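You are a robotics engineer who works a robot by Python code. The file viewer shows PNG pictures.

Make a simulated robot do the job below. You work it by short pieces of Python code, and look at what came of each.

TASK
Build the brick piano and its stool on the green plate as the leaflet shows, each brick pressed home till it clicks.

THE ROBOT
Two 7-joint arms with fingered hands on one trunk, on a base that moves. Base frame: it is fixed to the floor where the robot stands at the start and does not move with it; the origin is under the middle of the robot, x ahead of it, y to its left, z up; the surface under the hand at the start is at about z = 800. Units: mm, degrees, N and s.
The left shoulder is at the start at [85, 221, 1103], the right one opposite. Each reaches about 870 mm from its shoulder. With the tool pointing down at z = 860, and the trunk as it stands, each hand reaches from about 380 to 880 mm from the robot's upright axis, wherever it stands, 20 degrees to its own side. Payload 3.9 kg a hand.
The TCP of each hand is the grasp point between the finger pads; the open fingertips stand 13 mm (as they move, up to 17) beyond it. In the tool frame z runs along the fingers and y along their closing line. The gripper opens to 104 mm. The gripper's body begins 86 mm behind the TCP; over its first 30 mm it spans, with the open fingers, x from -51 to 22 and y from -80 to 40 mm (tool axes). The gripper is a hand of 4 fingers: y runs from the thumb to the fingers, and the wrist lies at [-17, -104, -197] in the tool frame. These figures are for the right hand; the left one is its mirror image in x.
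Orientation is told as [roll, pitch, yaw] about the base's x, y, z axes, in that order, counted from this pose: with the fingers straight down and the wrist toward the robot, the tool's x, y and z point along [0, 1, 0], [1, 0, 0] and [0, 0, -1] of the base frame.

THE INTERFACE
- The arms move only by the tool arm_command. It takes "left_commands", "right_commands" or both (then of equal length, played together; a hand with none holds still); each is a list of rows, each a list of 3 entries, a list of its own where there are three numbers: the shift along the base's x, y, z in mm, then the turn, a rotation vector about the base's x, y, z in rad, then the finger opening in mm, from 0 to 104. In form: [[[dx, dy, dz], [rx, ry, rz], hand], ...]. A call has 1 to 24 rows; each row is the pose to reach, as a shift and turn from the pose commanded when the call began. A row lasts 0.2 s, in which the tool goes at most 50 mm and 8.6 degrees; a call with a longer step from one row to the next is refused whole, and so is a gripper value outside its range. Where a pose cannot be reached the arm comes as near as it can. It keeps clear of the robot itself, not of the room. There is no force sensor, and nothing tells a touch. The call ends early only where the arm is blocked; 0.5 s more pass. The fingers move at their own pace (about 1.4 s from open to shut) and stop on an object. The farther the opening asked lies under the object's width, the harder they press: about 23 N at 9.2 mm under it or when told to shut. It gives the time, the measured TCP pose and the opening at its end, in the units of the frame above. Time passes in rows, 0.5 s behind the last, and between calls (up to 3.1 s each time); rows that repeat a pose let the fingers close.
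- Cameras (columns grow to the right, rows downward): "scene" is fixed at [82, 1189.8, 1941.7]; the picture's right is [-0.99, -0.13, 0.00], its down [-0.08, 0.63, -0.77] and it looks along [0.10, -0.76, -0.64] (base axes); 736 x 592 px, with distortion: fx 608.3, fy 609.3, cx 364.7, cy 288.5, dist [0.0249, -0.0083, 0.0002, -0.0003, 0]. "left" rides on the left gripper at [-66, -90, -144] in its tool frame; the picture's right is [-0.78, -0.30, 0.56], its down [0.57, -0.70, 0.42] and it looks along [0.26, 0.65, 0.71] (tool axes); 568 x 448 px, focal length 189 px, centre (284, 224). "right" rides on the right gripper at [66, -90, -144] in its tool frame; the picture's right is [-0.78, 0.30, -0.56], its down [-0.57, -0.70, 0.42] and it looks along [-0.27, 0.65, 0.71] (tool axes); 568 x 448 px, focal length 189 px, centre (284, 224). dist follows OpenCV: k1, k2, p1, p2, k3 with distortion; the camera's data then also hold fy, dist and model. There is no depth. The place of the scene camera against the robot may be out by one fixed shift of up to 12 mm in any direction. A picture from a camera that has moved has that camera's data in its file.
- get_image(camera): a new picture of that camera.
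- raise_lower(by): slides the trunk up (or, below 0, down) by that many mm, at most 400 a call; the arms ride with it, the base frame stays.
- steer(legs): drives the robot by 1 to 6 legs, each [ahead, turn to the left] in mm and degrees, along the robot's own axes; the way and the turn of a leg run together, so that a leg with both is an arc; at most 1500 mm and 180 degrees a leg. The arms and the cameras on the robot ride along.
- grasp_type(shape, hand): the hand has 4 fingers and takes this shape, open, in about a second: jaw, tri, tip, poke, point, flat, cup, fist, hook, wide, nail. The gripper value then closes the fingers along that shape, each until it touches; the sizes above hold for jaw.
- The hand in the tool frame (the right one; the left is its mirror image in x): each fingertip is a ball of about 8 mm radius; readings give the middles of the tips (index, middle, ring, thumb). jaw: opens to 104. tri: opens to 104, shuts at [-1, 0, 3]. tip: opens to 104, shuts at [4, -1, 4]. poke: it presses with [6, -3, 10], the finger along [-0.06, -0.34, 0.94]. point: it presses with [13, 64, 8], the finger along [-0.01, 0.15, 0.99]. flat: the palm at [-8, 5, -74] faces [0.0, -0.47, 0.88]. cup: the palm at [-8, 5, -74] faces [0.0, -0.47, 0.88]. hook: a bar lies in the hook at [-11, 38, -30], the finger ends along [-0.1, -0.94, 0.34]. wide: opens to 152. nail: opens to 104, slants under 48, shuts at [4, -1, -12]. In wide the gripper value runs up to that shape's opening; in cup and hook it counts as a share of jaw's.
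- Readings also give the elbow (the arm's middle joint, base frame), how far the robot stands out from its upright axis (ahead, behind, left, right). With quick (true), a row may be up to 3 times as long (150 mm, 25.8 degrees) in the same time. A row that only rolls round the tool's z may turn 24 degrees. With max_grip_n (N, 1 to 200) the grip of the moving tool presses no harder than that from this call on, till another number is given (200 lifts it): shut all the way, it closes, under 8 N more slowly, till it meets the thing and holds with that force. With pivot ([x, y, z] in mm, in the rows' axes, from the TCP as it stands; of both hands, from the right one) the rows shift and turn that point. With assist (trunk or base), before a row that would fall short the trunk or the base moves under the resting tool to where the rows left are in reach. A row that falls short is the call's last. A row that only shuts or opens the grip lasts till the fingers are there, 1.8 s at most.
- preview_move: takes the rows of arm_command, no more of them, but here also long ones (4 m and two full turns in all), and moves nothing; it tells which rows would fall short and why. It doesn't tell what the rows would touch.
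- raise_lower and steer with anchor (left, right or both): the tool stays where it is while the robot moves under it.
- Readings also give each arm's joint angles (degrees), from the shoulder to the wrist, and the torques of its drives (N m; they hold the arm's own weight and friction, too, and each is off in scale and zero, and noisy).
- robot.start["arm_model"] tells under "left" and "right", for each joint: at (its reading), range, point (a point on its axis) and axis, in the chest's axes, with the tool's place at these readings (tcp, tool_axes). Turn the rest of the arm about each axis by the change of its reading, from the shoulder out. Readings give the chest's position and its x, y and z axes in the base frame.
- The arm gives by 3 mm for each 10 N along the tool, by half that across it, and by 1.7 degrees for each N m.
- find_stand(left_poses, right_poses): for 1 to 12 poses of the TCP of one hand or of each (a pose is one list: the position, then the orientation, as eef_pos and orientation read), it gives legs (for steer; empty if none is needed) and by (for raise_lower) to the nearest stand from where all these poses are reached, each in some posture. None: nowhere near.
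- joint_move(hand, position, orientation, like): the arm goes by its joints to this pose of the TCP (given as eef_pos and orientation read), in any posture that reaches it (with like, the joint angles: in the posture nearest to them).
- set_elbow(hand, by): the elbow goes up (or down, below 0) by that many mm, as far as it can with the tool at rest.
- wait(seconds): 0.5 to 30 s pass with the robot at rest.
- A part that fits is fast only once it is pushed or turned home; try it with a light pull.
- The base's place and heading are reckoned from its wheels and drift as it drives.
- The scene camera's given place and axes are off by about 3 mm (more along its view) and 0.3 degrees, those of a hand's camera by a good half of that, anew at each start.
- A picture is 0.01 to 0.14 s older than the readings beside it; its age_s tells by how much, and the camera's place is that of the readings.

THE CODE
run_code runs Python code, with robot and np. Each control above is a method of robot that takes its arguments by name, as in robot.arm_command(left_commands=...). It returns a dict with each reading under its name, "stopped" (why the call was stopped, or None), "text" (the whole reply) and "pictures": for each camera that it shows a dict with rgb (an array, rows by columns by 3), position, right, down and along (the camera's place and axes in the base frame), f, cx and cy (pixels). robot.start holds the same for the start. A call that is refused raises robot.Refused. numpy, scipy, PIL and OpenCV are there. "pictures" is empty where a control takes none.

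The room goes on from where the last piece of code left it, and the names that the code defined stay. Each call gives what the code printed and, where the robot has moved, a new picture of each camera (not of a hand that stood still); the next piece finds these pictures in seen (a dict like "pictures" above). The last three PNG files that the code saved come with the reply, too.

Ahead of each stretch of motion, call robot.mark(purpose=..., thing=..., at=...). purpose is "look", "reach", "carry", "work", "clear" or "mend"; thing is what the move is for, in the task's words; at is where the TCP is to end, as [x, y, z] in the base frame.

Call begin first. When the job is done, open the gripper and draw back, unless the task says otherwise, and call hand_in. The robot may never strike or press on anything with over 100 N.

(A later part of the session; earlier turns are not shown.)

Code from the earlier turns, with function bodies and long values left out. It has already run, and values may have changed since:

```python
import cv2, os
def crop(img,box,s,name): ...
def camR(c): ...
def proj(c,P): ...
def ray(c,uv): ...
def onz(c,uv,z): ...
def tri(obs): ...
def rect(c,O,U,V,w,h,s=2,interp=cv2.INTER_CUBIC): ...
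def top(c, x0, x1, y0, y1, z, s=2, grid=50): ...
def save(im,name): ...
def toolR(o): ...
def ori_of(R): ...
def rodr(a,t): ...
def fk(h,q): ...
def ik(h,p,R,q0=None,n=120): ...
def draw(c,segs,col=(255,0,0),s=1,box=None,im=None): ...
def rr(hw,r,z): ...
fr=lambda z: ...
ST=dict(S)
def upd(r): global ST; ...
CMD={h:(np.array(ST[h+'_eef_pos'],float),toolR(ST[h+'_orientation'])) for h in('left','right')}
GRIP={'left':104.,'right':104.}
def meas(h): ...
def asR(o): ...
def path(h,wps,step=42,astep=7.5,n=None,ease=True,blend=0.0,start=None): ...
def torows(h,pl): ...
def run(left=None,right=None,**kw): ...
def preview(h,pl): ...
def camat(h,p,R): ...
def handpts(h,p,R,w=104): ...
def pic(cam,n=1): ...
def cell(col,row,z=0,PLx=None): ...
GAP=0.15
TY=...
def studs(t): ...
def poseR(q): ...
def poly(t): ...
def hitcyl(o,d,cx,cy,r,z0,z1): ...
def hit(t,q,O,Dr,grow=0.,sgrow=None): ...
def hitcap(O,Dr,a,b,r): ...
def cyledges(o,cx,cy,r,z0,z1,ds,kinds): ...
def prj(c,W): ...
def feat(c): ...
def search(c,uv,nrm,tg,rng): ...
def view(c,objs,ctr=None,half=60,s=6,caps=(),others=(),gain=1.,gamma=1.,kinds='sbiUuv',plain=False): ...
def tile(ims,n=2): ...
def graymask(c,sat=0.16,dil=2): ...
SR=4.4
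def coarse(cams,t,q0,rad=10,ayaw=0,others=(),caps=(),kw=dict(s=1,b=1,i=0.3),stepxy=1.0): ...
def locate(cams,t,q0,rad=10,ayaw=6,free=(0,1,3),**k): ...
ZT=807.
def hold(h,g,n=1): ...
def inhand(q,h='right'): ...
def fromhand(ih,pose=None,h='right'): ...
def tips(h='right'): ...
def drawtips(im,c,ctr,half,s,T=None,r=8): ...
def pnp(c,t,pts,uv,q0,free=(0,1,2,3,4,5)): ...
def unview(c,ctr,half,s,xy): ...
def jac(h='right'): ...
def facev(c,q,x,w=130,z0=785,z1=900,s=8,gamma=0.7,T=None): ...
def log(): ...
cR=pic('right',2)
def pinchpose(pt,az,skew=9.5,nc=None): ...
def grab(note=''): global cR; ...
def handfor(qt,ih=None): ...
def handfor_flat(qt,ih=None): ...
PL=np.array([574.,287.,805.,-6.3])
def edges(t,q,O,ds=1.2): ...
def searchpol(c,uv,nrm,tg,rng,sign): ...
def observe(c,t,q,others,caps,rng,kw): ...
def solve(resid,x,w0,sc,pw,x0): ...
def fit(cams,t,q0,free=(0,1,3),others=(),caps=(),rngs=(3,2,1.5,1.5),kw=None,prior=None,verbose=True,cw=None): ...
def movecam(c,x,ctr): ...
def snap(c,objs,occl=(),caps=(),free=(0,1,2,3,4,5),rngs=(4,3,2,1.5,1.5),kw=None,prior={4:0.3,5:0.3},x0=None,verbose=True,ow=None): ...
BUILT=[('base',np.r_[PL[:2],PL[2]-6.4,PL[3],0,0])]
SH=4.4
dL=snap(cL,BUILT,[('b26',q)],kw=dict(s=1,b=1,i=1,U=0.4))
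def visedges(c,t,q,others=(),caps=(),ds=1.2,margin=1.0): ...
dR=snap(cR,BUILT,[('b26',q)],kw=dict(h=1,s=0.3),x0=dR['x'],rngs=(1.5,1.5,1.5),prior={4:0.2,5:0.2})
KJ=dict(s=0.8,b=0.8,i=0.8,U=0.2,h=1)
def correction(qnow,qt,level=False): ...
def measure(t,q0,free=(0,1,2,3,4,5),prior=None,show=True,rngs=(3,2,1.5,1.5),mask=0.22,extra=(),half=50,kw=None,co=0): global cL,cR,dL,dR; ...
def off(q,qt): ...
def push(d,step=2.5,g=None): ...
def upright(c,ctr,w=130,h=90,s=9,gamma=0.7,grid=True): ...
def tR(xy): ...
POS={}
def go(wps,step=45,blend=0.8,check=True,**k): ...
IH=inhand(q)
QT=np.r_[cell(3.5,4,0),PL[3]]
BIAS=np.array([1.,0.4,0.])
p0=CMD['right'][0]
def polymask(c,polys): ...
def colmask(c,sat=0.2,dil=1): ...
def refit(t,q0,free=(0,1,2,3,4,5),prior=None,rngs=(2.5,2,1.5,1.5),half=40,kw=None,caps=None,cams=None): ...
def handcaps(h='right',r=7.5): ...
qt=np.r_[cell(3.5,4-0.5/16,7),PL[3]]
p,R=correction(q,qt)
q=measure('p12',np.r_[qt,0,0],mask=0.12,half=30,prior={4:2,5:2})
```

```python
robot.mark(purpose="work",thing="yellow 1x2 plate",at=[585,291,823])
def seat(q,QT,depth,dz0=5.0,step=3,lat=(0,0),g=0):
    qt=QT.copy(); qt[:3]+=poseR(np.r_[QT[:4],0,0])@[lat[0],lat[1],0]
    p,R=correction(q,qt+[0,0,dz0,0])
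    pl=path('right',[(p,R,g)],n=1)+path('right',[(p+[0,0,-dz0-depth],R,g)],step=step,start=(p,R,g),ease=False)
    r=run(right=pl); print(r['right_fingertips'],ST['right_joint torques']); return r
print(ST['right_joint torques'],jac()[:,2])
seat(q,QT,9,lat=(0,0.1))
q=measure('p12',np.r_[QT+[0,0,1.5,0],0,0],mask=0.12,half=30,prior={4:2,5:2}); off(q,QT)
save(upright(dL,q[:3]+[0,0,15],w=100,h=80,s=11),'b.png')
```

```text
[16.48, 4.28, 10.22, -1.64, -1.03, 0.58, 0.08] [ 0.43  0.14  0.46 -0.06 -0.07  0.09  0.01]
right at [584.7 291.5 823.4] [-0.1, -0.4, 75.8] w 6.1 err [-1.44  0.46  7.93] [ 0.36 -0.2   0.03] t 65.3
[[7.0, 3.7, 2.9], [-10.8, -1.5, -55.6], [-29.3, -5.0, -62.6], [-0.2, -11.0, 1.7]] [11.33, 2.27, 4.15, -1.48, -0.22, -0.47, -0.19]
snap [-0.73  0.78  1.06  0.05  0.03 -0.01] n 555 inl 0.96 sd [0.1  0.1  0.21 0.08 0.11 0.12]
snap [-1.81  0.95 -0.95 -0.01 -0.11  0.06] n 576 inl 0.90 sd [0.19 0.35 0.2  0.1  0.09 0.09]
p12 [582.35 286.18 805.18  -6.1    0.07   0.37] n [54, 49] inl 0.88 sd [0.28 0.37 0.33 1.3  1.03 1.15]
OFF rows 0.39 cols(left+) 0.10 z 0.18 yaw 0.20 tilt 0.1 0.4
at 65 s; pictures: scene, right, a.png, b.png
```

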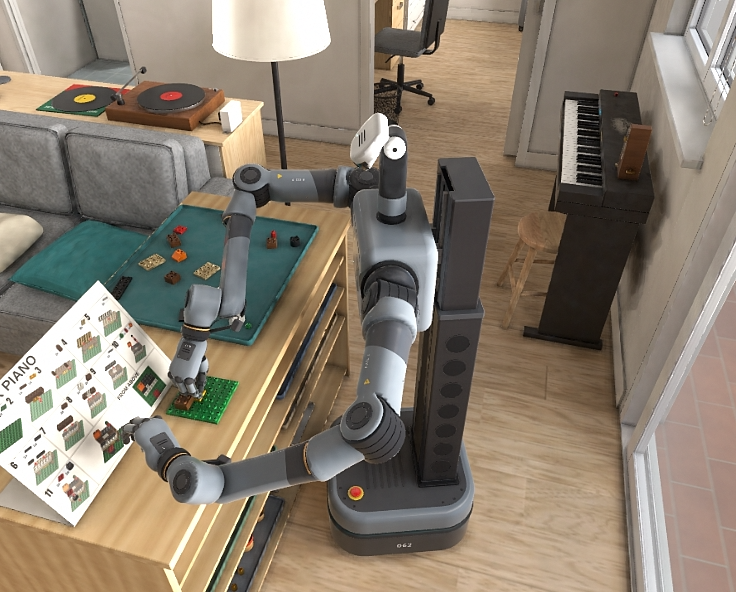

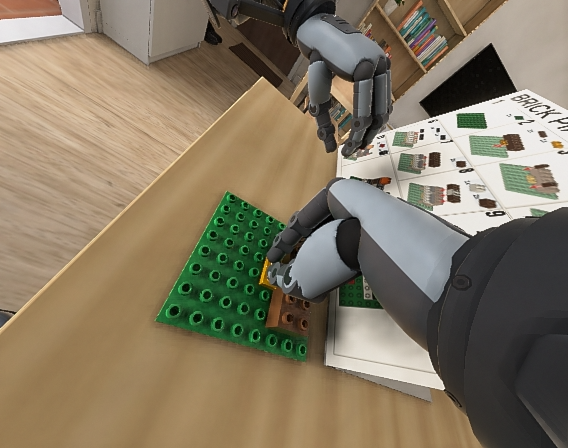

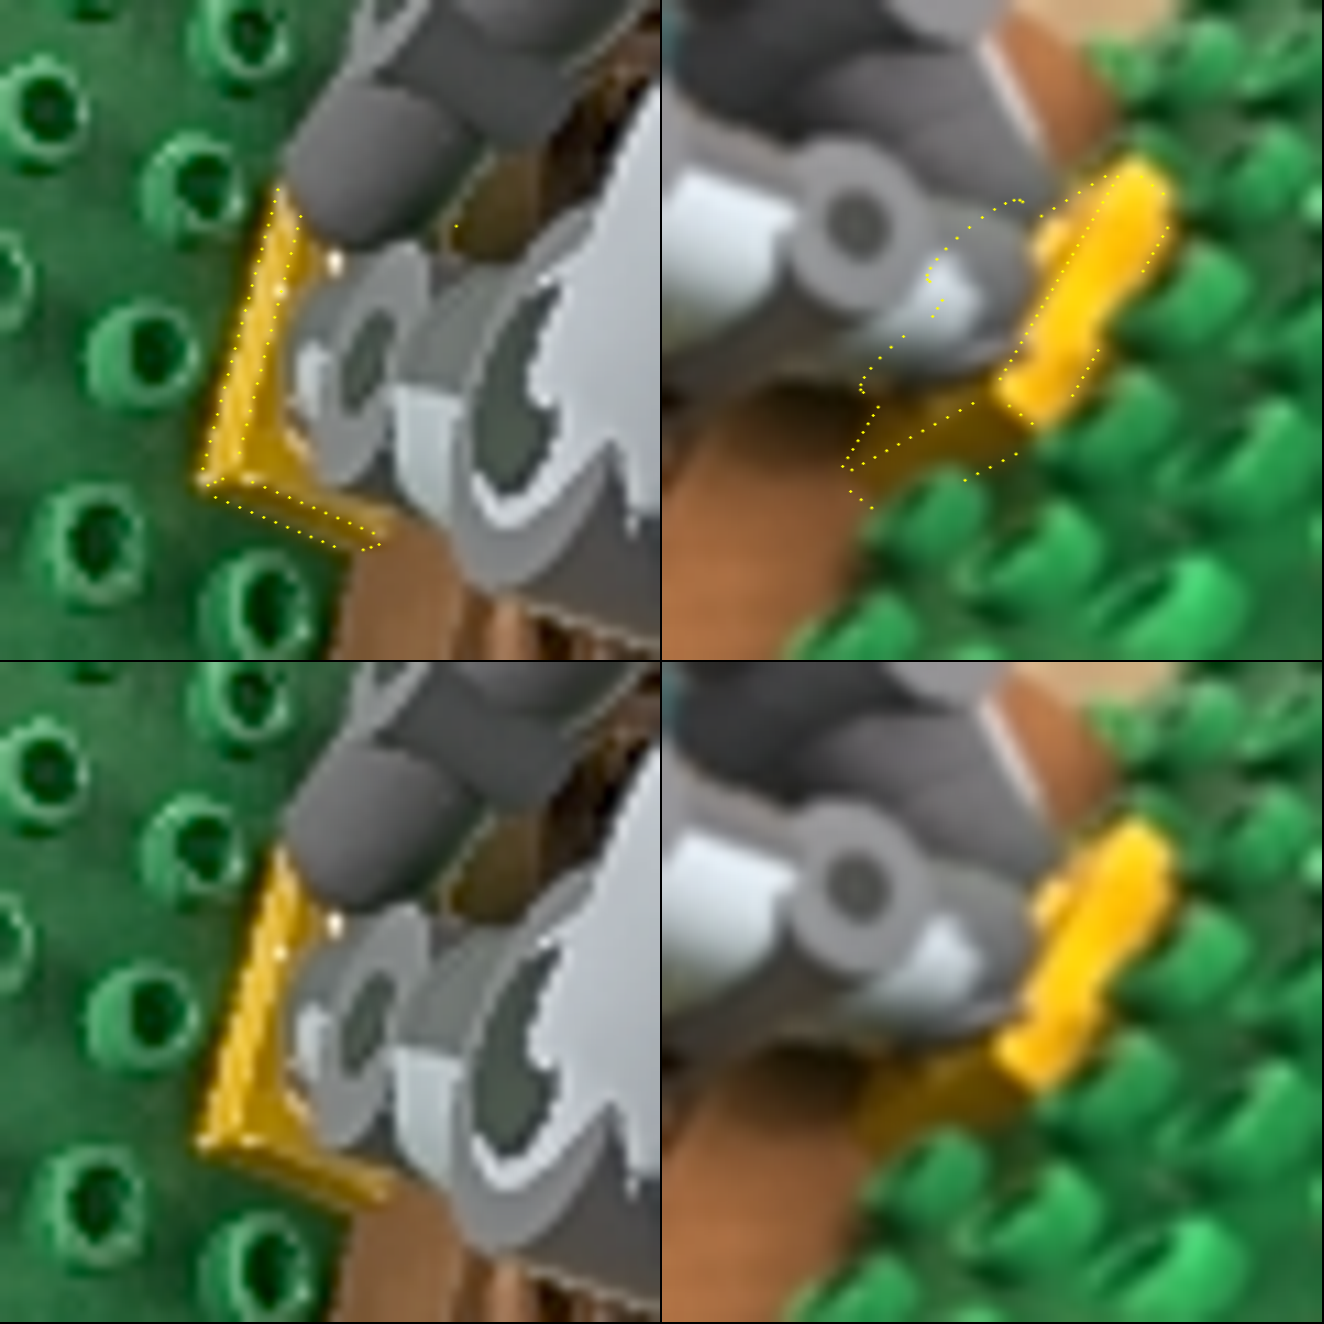

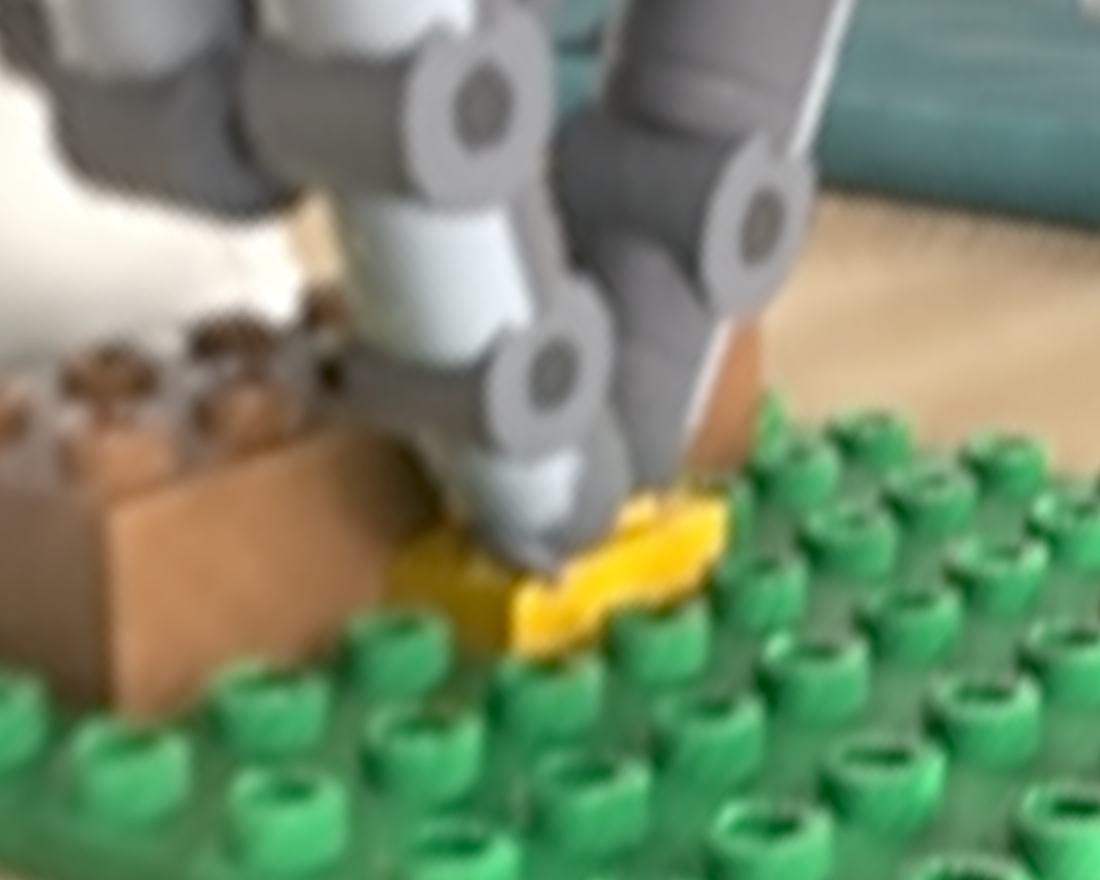

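```python
BUILT.append(('p12',np.r_[QT,0,0]))
def release(unload,gopen,up,name):
    p,R=CMD['right']; robot.mark(purpose="clear",thing=name,at=(p+[0,0,unload+up]).round().tolist())
    pl=path('right',[(p+[0,0,unload],R,0)],step=10,ease=False)
    pl+=[(pl[-1][0],R,gopen)]
    pl+=path('right',[(p+[0,0,unload+up],R,gopen)],step=16,start=(pl[-1][0],R,gopen))
    return run(right=pl)
def check(i,free=(0,1,2,3,4,5),**k):
    t,qt=BUILT.pop(i)
    try: q=measure(t,qt,free=free,**k); off(q,qt[:4])
    finally: BUILT.insert(i if i>=0 else len(BUILT)+1+i,(t,qt))
    return q
release(8.5,16,36,"yellow 1x2 plate")
check(-1,mask=0.12,half=30,prior={4:2,5:2})
robot.mark(purpose="reach",thing="brown round leg",at=[682,52,825])
r=upd(robot.grasp_type(shape='nail',hand='right')); GRIP['right']=104
NC=np.array([5.,-2.,-2.2])  # middle between the nail edges, tool frame
q=POS['legA']
p,R=pinchpose([q[0],q[1],ZT+19.2+22],70,0,NC)
r=go([([615,170,872],70,14),(p,R,14)],step=36)
grab(); q=locate([cR],'r11',q,rad=8)
ctr=q[:3]+[0,0,20]
save(drawtips(view(cR,[('r11',q)],ctr=ctr,half=(50,55),s=10,gamma=0.6,kinds='sbih'),cR,ctr,(50,55),10),'b.png')
```

```text
right at [585.8 290.3 860.4] [0.1, 0.1, 75.5] w 14.2 err [-0.34 -0.74  0.43] [-0.07  0.12 -0.27] t 67.3
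snap [-0.69 -0.6   0.9   0.61 -0.    0.  ] n 680 inl 0.92 sd [0.11 0.11 0.28 0.09 0.12 0.13]
snap [-3.14 -1.15 -0.2   0.56 -0.06  0.12] n 665 inl 0.83 sd [0.19 0.32 0.17 0.1  0.08 0.09]
p12 [582.27 286.09 805.1   -7.19  -0.4   -0.21] n [97, 50] inl 0.74 sd [0.26 0.28 0.33 1.22 0.96 1.21]
OFF rows 0.32 cols(left+) 0.01 z 0.10 yaw -0.89 tilt -0.4 -0.2
right at [682.6  55.1 847.4] [0.2, -0.1, 69.8] w 15.9 err [-1.5   1.01  1.4 ] [ 0.16  0.15 -0.2 ] t 71.2
[[8.2, 12.2, -13.5], [-11.0, -3.7, -47.3], [-30.1, -7.2, -54.9], [0.8, -17.5, -13.5]] [88.5, 66.3, -98.5, 113.7, 87.3, -29.2, 8.9]
r11 [678.9   52.12 807.     0.     0.     0.  ] n [76] inl 0.72 sd [0.49 0.41]
at 71 s; pictures: scene, right, a.png, b.png
```

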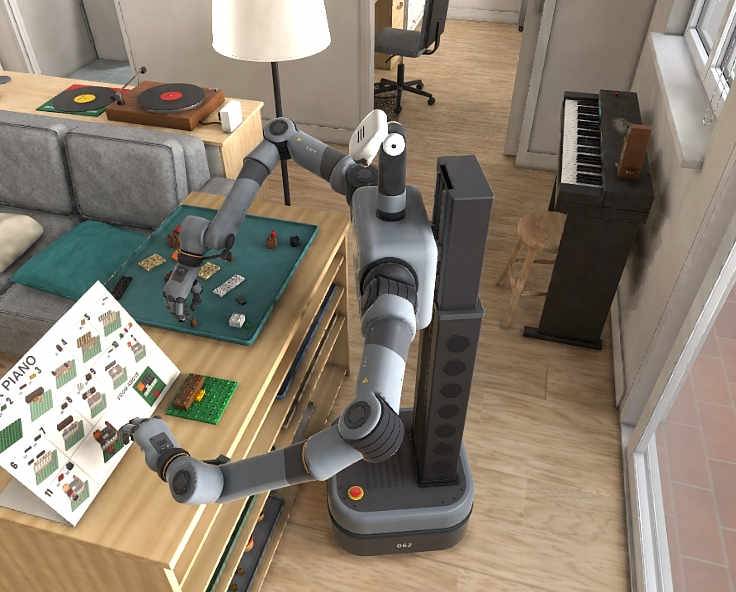

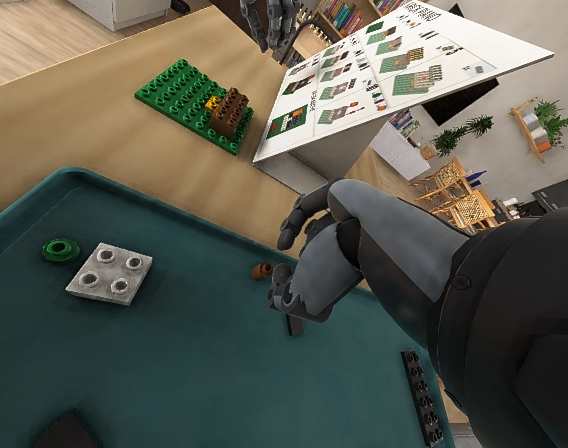

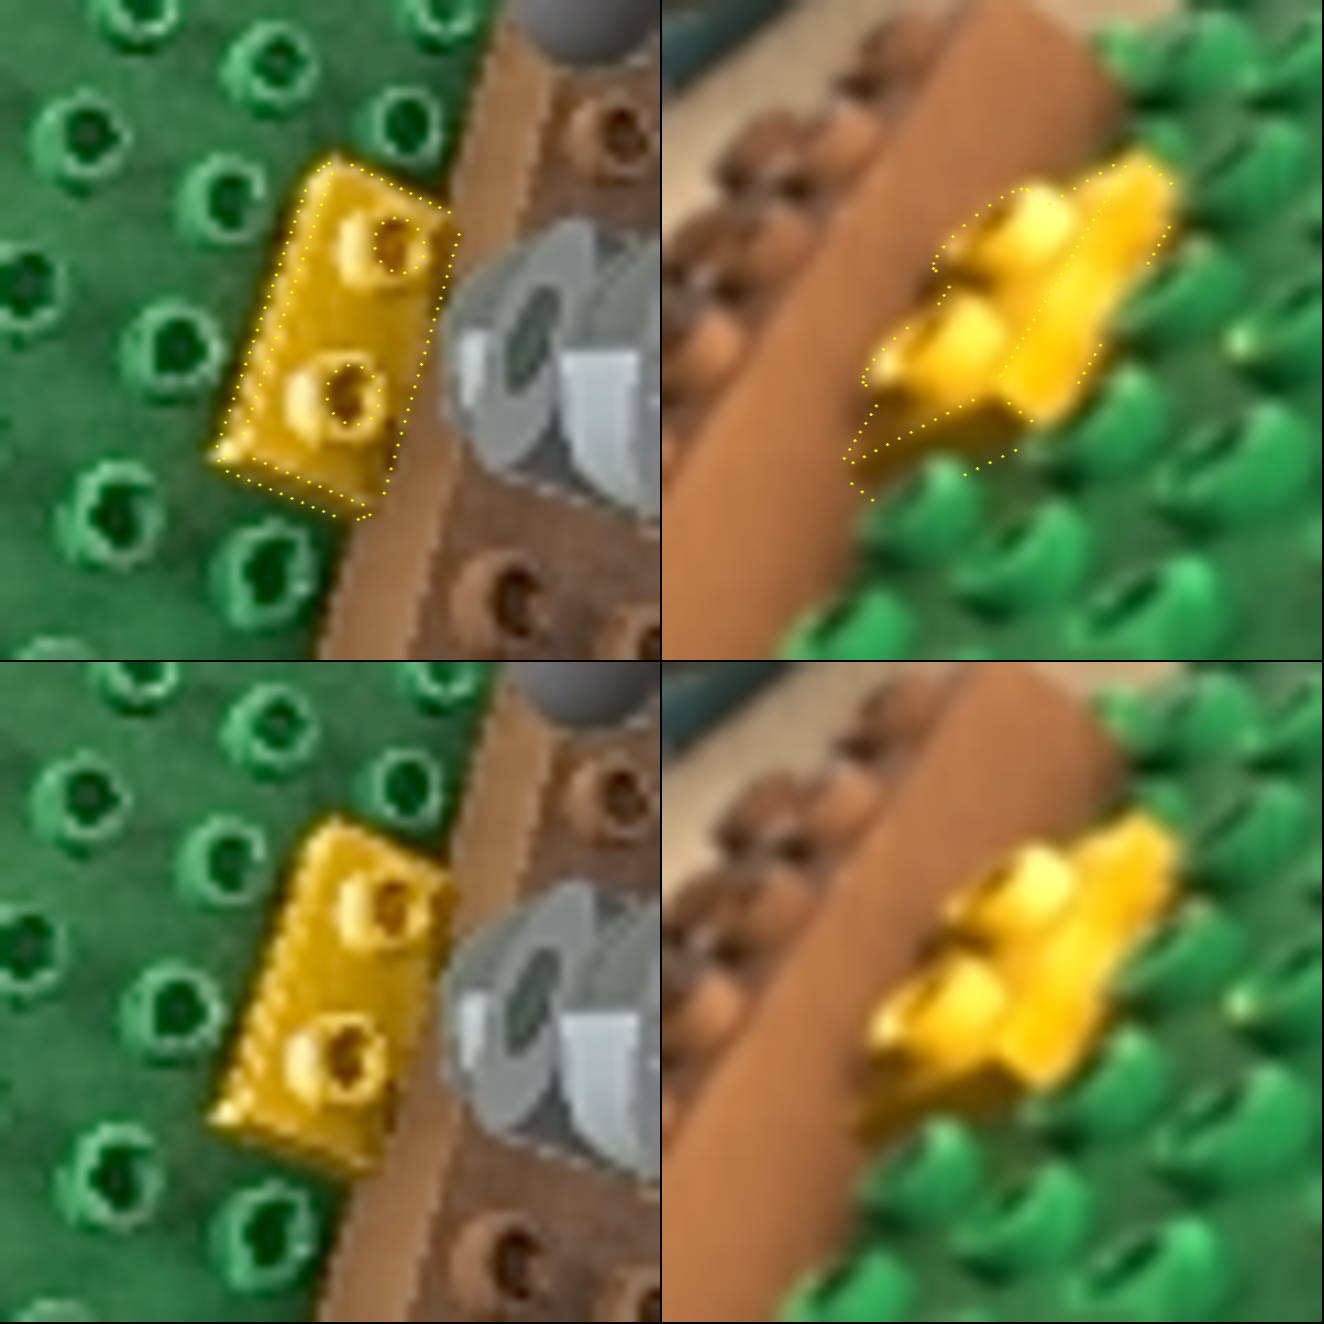

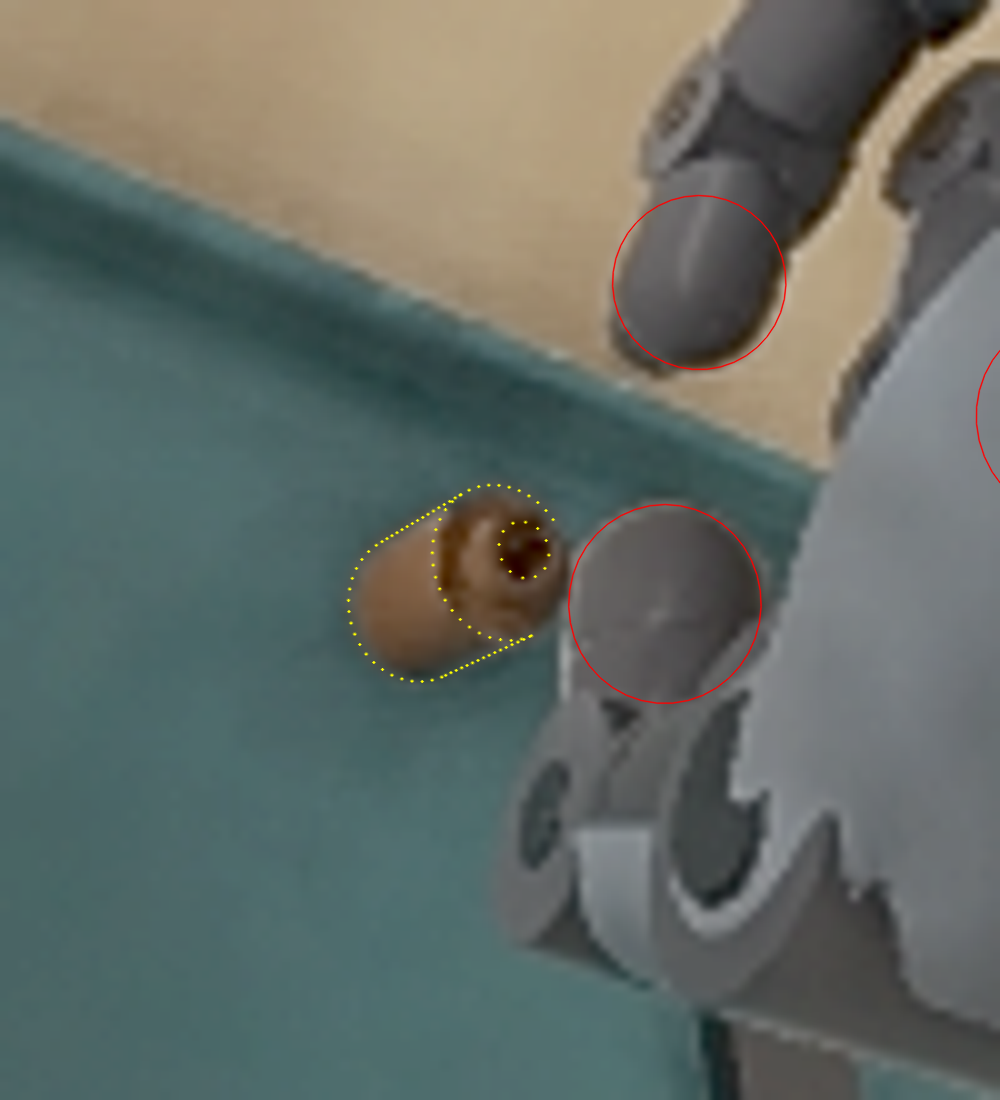

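```python
RAD={'r11':7.4,'rp11':7.85,'r22':15.85}
import inspect
_hitcyl=hitcyl; _cyle=cyledges
def _rad(t): return RAD.get(t,TY[t][1]*8-GAP)
def hit(t,q,O,Dr,grow=0.,sgrow=None):
    R=poseR(q); o=R.T@(O-np.array(q[:3])); d=Dr@R; sh,nx,ny,h,st=TY[t]
    if sgrow is None: sgrow=grow
    if sh=='cyl': T=hitcyl(o,d,0,0,_rad(t)+grow,-grow,h+grow)
    else:
        tn=np.full(len(d),-np.inf); tf=np.full(len(d),np.inf)
        for m,k in poly(t)[0]:
            dn=d@m; dn=np.where(np.abs(dn)<1e-9,1e-9,dn); tt=(k+grow-m@o)/dn
            tn=np.where(dn<0,np.maximum(tn,tt),tn); tf=np.where(dn>0,np.minimum(tf,tt),tf)
        T=np.where((tn<tf)&(tn>0),tn,np.inf)
    for s in studs(t): T=np.minimum(T,hitcyl(o,d,s[0],s[1],SR+sgrow,h,h+SH+sgrow))
    return T
def _edges0(t,q,O,ds=1.2):
    R=poseR(q); o=R.T@(O-np.array(q[:3])); sh,nx,ny,h,st=TY[t]; P=[];Tn=[];K=[]
    if sh=='cyl': P,Tn,K=cyledges(o,0,0,_rad(t),0,h,ds,'sib')
    else:
        pl,E=poly(t); vis=[m@o>k for m,k in pl]
        for a,b,f1,f2 in E:
            if not(vis[f1] or vis[f2]): continue
            L=np.linalg.norm(b-a); n=max(2,int(L/ds)); k='i' if vis[f1] and vis[f2] else('b' if a[2]==0 and b[2]==0 else 's')
            for s in (np.arange(n)+.5)/n:
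                if min(s,1-s)*L>0.9: P.append(a+(b-a)*s);Tn.append((b-a)/L);K.append(k)
    for s in studs(t):
        a,b,k=cyledges(o,s[0],s[1],SR,h,h+SH,ds,['u','v',None]); P+=a;Tn+=b;K+=k
    return np.array(P),np.array(Tn),np.array(K)
for rr_ in (6.9,7.2,7.5,7.8):
    RAD['r11']=rr_; q_=fit([cR],'r11',q); print(rr_,fit.info['score'])
RAD['r11']=7.3; q=fit([cR],'r11',q)
NC=np.array([5.3,-2.5,-1.])
def approach(pt,az,skew,g,nc=None,via=12,comp=True):
    p,R=pinchpose(pt,az,skew,nc)
    if comp: e=meas('right')[0]-CMD['right'][0]; p=p-0.5*np.array([e[0],e[1],0])
    wps=[(p,R,g)]
    if CMD['right'][0][2]>p[2]+via+3: wps=[(p+[0,0,via],R,g)]+wps
    r=run(right=path('right',wps,step=10,blend=0.3)); print(r['right_fingertips'],ST['right_joint torques']); return r
def show(t,q,z=None,half=(50,55),s=10,name='a.png',gamma=0.6):
    ctr=q[:3]+[0,0,TY[t][3] if z is None else z]
    save(drawtips(view(cR,[(t,q)],ctr=ctr,half=half,s=s,gamma=gamma,kinds='sbih'),cR,ctr,half,s),name)
approach([q[0],q[1],ZT+19.2],70,0,14)
grab(); cR['mask']=graymask(cR,0.15,1); q=locate([cR],'r11',q,rad=3); print(inhand(q)[0]); show('r11',q)
```

```text
r11 [678.32  52.13 807.     0.     0.     0.  ] n [73] inl 0.80 sd [0.42 0.39]
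6.9 25.80259791134717
r11 [678.5   52.05 807.     0.     0.     0.  ] n [73] inl 0.91 sd [0.44 0.38]
7.2 28.7587028825203
r11 [678.71  52.07 807.     0.     0.     0.  ] n [76] inl 0.87 sd [0.45 0.37]
7.5 28.842917186891718
r11 [678.9   52.09 807.     0.     0.     0.  ] n [76] inl 0.76 sd [0.48 0.4 ]
7.8 24.218420011179578
r11 [678.58  52.06 807.     0.     0.     0.  ] n [74] inl 0.91 sd [0.44 0.38]
right at [683.6  52.5 826.9] [0.1, 0.0, 69.8] w 14.0 err [-1.56  0.41  1.7 ] [ 0.03  0.09 -0.2 ] t 72.3
[[8.1, 13.7, -12.0], [-11.3, -4.6, -45.8], [-29.7, -7.2, -53.5], [0.7, -15.9, -12.4]] [15.79, 3.83, 9.48, -1.29, -0.86, 0.81, 0.09]
r11 [677.76  52.02 807.     0.     0.     0.  ] n [63] inl 0.88 sd [0.4  0.34]
[ 5.28 -2.47 19.91]
at 72 s; pictures: scene, right, a.png
```

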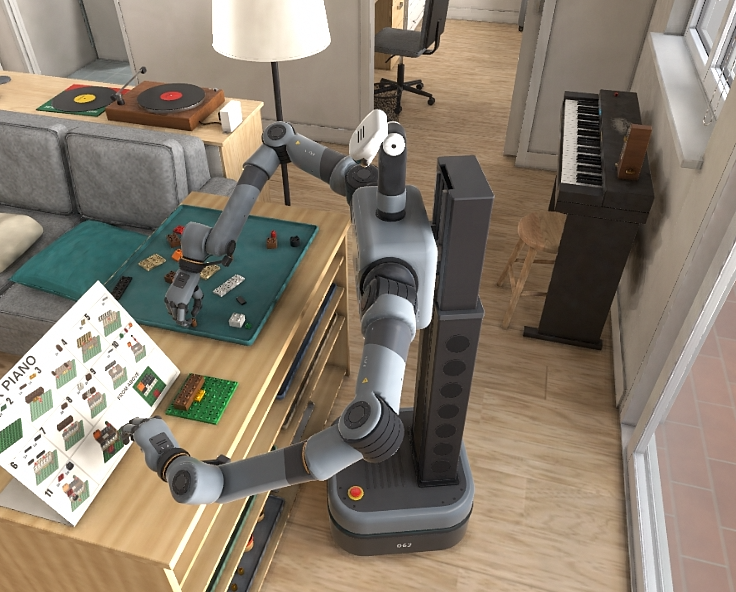

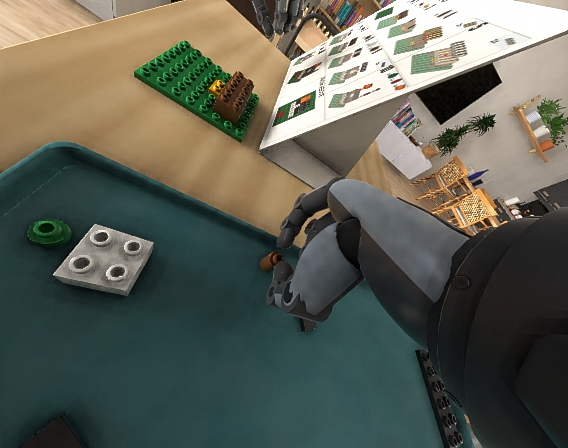

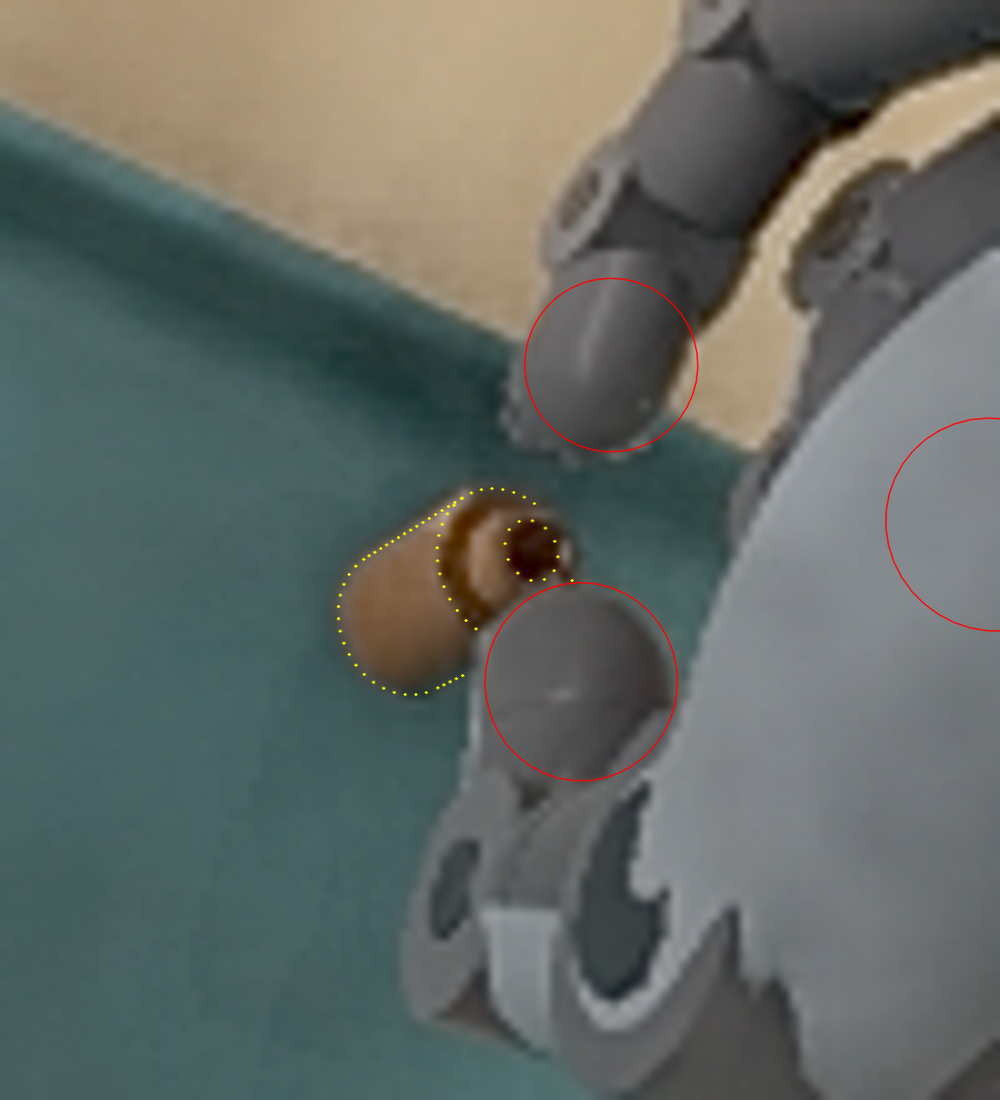

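```python
def pinch(t,q,d=(0,0,0),g0=None,N=5,lift=30,name='',at=None):
    p=CMD['right'][0]+np.array(d,float); R=CMD['right'][1]; g0=GRIP['right'] if g0 is None else g0
    pl=([(p,R,g0)] if np.linalg.norm(d)>0.2 else [])+[(p,R,0)]
    r=run(right=pl,max_grip_n=N); print(r['right_fingertips'],ST['right_joint torques'])
    return r
def lift(h=30,name='',at=None):
    robot.mark(purpose="carry",thing=name,at=[round(float(v)) for v in at])
    r=run(right=path('right',[(CMD['right'][0]+[0,0,h],None,0)],step=9)); print(r['right_fingertips']); return r
pinch('r11',q,(0,0,-1.5))
grab(); cR['mask']=graymask(cR,0.15,1); q=locate([cR],'r11',q,rad=3); IH=inhand(q); print(IH[0]); show('r11',q,name='b.png')
```

```text
right at [683.4  52.6 827. ] [0.1, -0.1, 69.8] w 0.0 err [-1.76  0.51  3.3 ] [ 0.13  0.06 -0.2 ] t 73.8
[[7.6, 1.8, -12.5], [-11.2, -2.4, -49.9], [-29.9, -7.3, -58.1], [0.7, -9.1, -14.1]] [14.32, 3.64, 8.67, -0.73, -0.66, 0.47, -0.08]
r11 [677.85  52.75 807.     0.     0.     0.  ] n [49] inl 0.76 sd [0.64 0.59]
[ 5.22 -1.81 20.01]
at 74 s; pictures: scene, right, b.png
```

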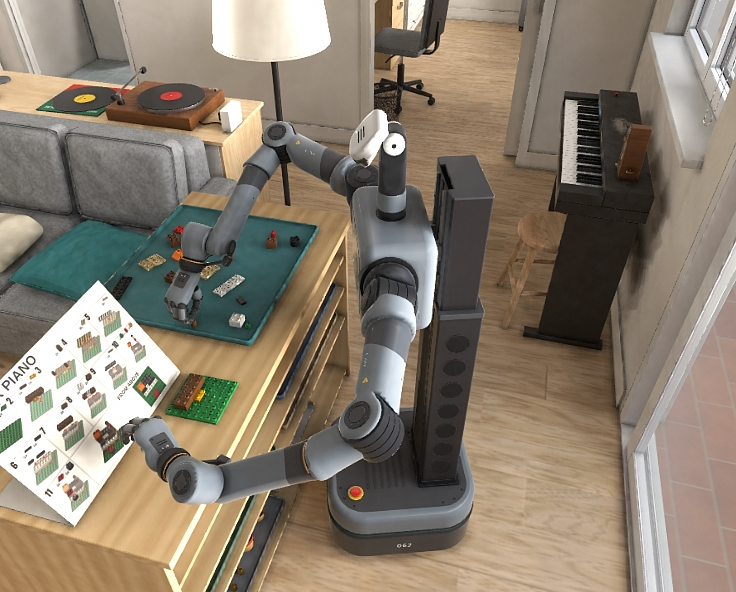

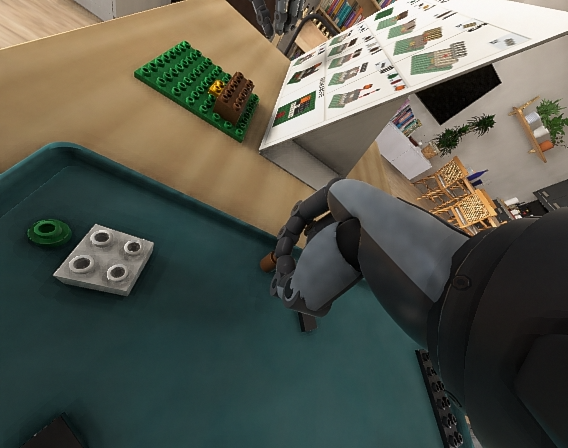

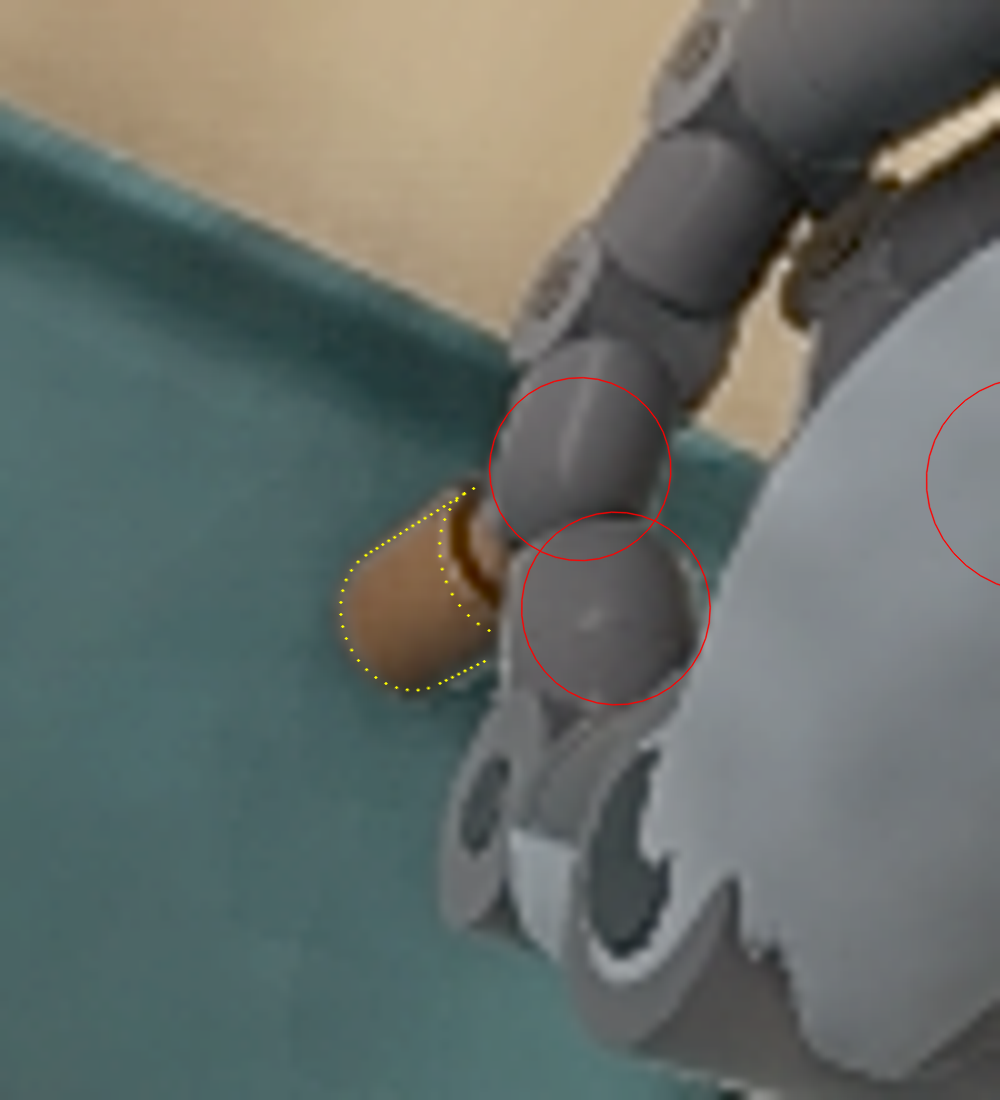

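```python
lift(18,"brown round leg",cell(6,3,20))
grab(); cR['mask']=graymask(cR,0.15,1); q=fromhand(IH); show('r11',q)
```

```text
right at [684.2  51.5 842.1] [0.1, -0.1, 69.8] w 0.0 err [-0.96 -0.59  0.4 ] [ 0.13  0.06 -0.2 ] t 75.1
[[7.6, 1.8, -12.5], [-10.4, -2.1, -54.8], [-29.8, -4.7, -62.9], [2.1, -8.4, -13.6]]
at 75 s; pictures: scene, right, a.png
```

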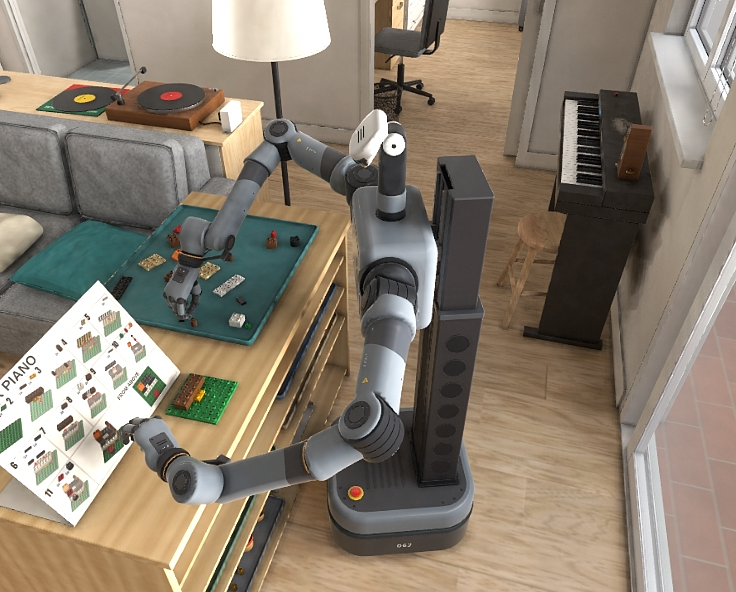

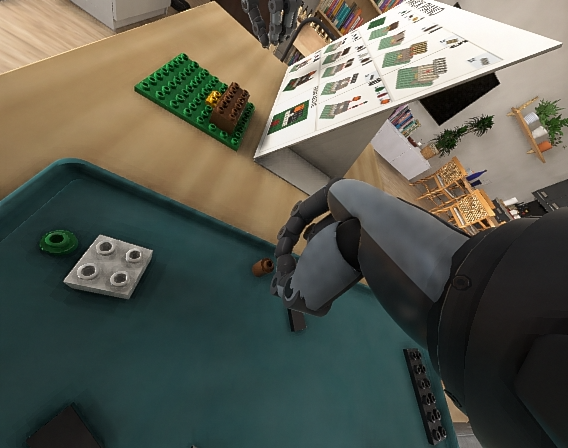

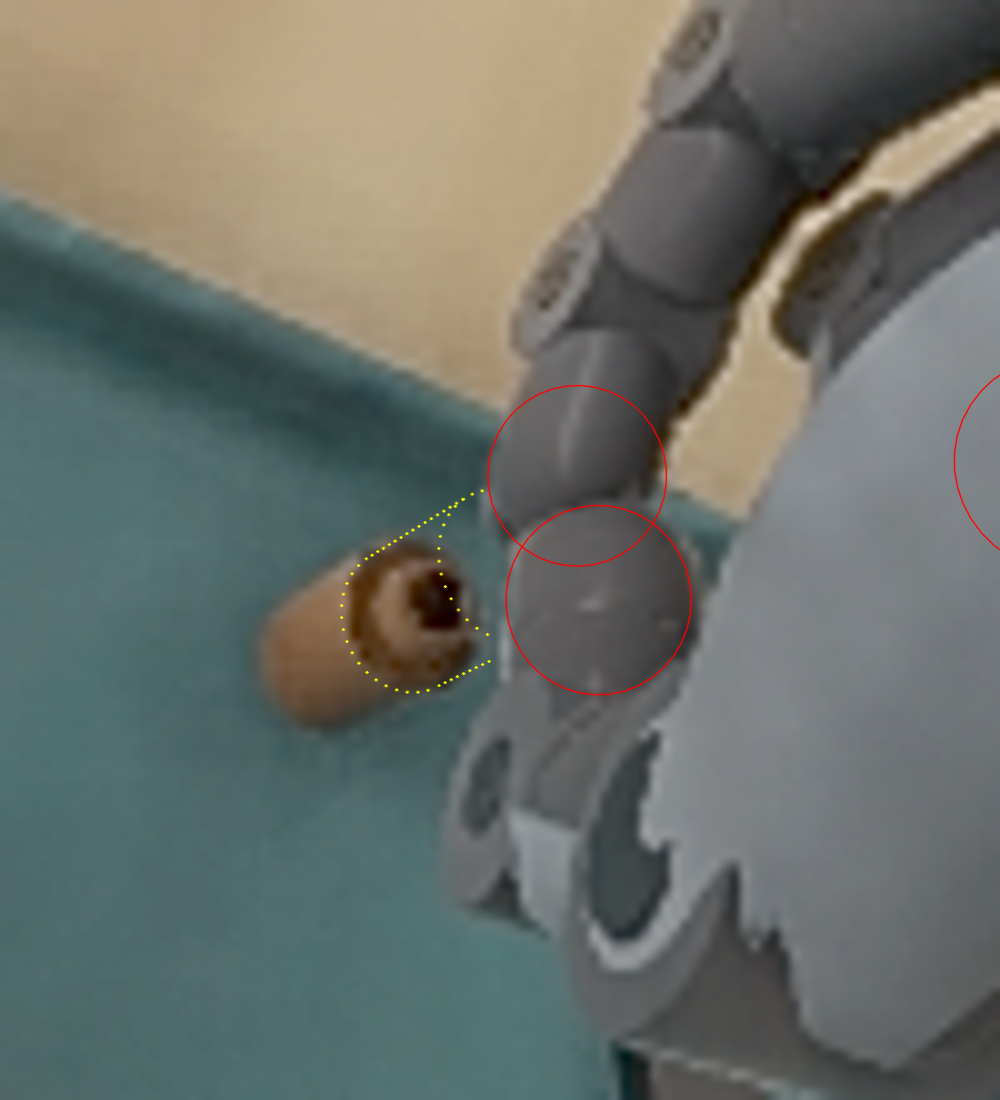

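```python
robot.mark(purpose="mend",thing="brown round leg",at=[683,52,823])
q=locate([cR],'r11',[678,52.5,ZT,0],rad=4)
NC=np.array([5.3,-3.,-4.6])
r=run(right=hold('right',14,1))
approach([q[0],q[1],ZT+19.2+0.5],70,0,14)
grab(); cR['mask']=graymask(cR,0.15,1); q=locate([cR],'r11',q,rad=3); print(inhand(q)[0]); show('r11',q)
```

```text
r11 [677.25  50.87 807.     0.     0.     0.  ] n [80] inl 0.97 sd [0.37 0.33]
right at [684.3  51.7 842. ] [0.1, 0.0, 69.8] w 13.4 err [-0.86 -0.39  0.3 ] [ 0.03  0.09 -0.2 ] t 76.1
right at [683.1  51.5 821.8] [0.1, -0.1, 69.8] w 13.9 err [-0.59 -0.57 -0.3 ] [ 0.13  0.06 -0.2 ] t 77.1
[[7.9, 14.6, -12.6], [-10.8, -3.1, -45.1], [-30.7, -6.9, -53.7], [0.1, -16.1, -12.8]] [15.26, 4.04, 9.71, -1.05, -0.9, 0.74, -0.01]
r11 [677.54  52.01 807.     0.     0.     0.  ] n [56] inl 0.87 sd [0.42 0.36]
[ 5.37 -1.47 14.81]
at 77 s; pictures: scene, right, a.png
```

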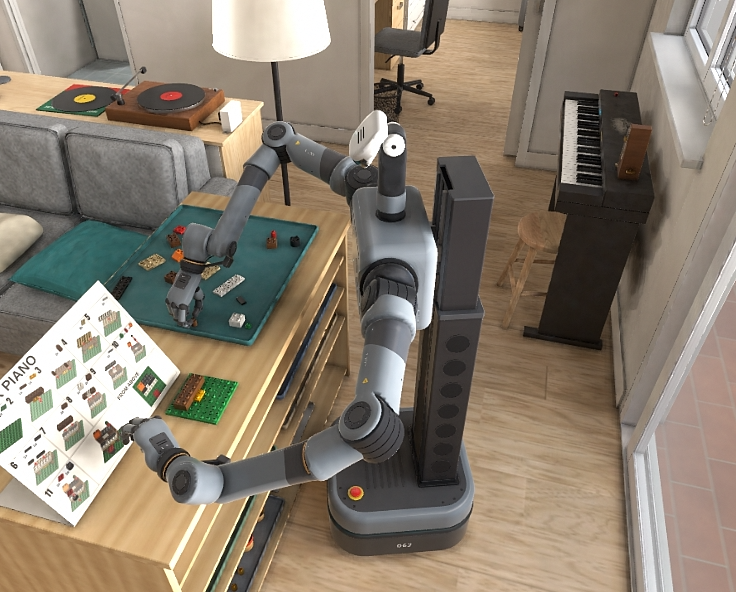

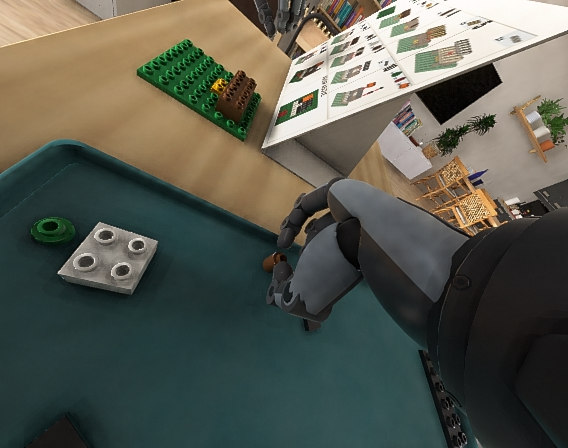

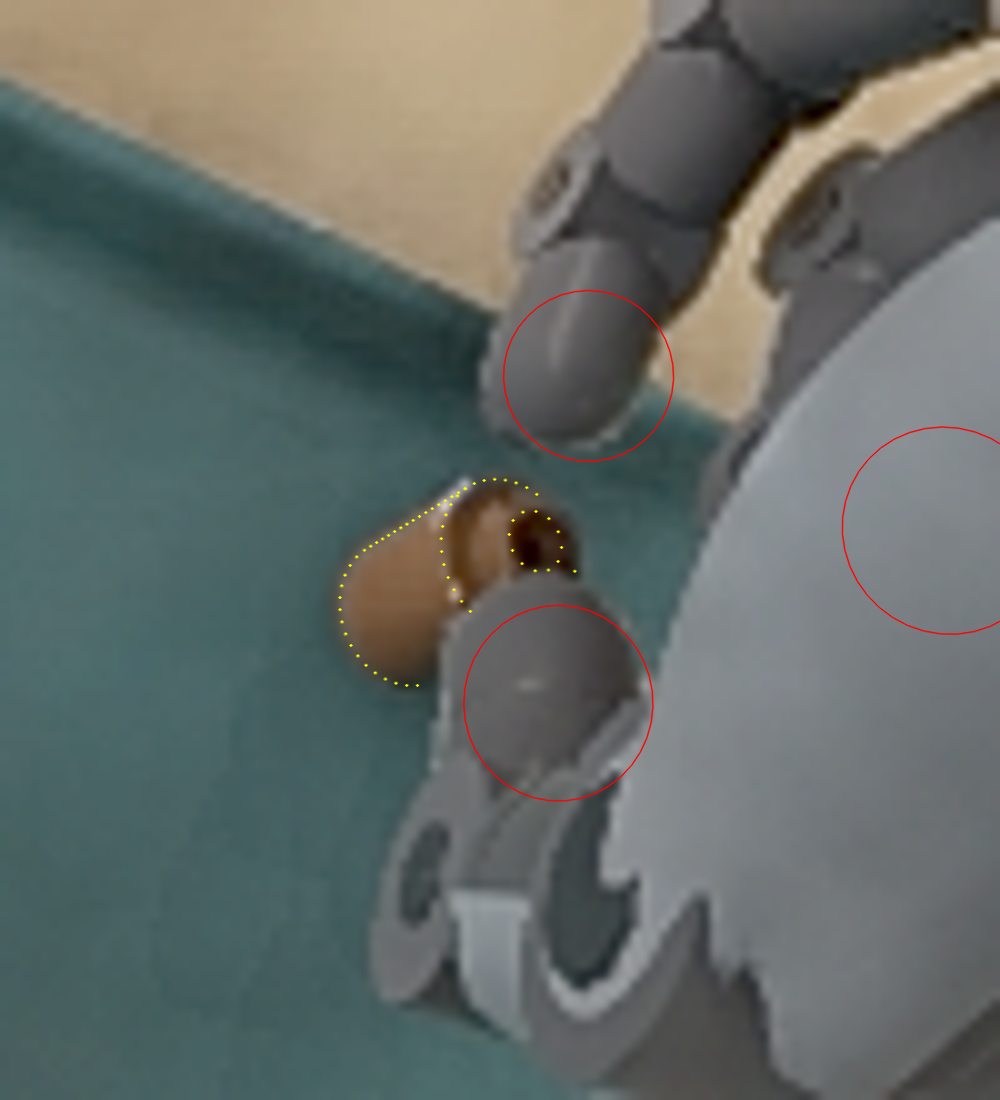

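```python
pinch('r11',q)
grab(); cR['mask']=graymask(cR,0.15,1); q=locate([cR],'r11',q,rad=3); IH=inhand(q); print(IH[0]); show('r11',q,name='b.png')
```

```text
right at [682.9  51.4 821.9] [0.1, -0.1, 69.8] w 4.4 err [-0.79 -0.67 -0.2 ] [ 0.13  0.06 -0.2 ] t 78.2
[[7.1, 7.5, -12.7], [-11.0, -3.2, -50.6], [-30.2, -7.3, -57.9], [1.1, -10.0, -14.2]] [15.37, 3.68, 9.68, -0.81, -0.83, 0.62, 0.07]
r11 [678.98  54.18 807.     0.     0.     0.  ] n [39] inl 0.90 sd [0.6  0.58]
[ 4.61  1.23 14.91]
at 78 s; pictures: scene, right, b.png
```

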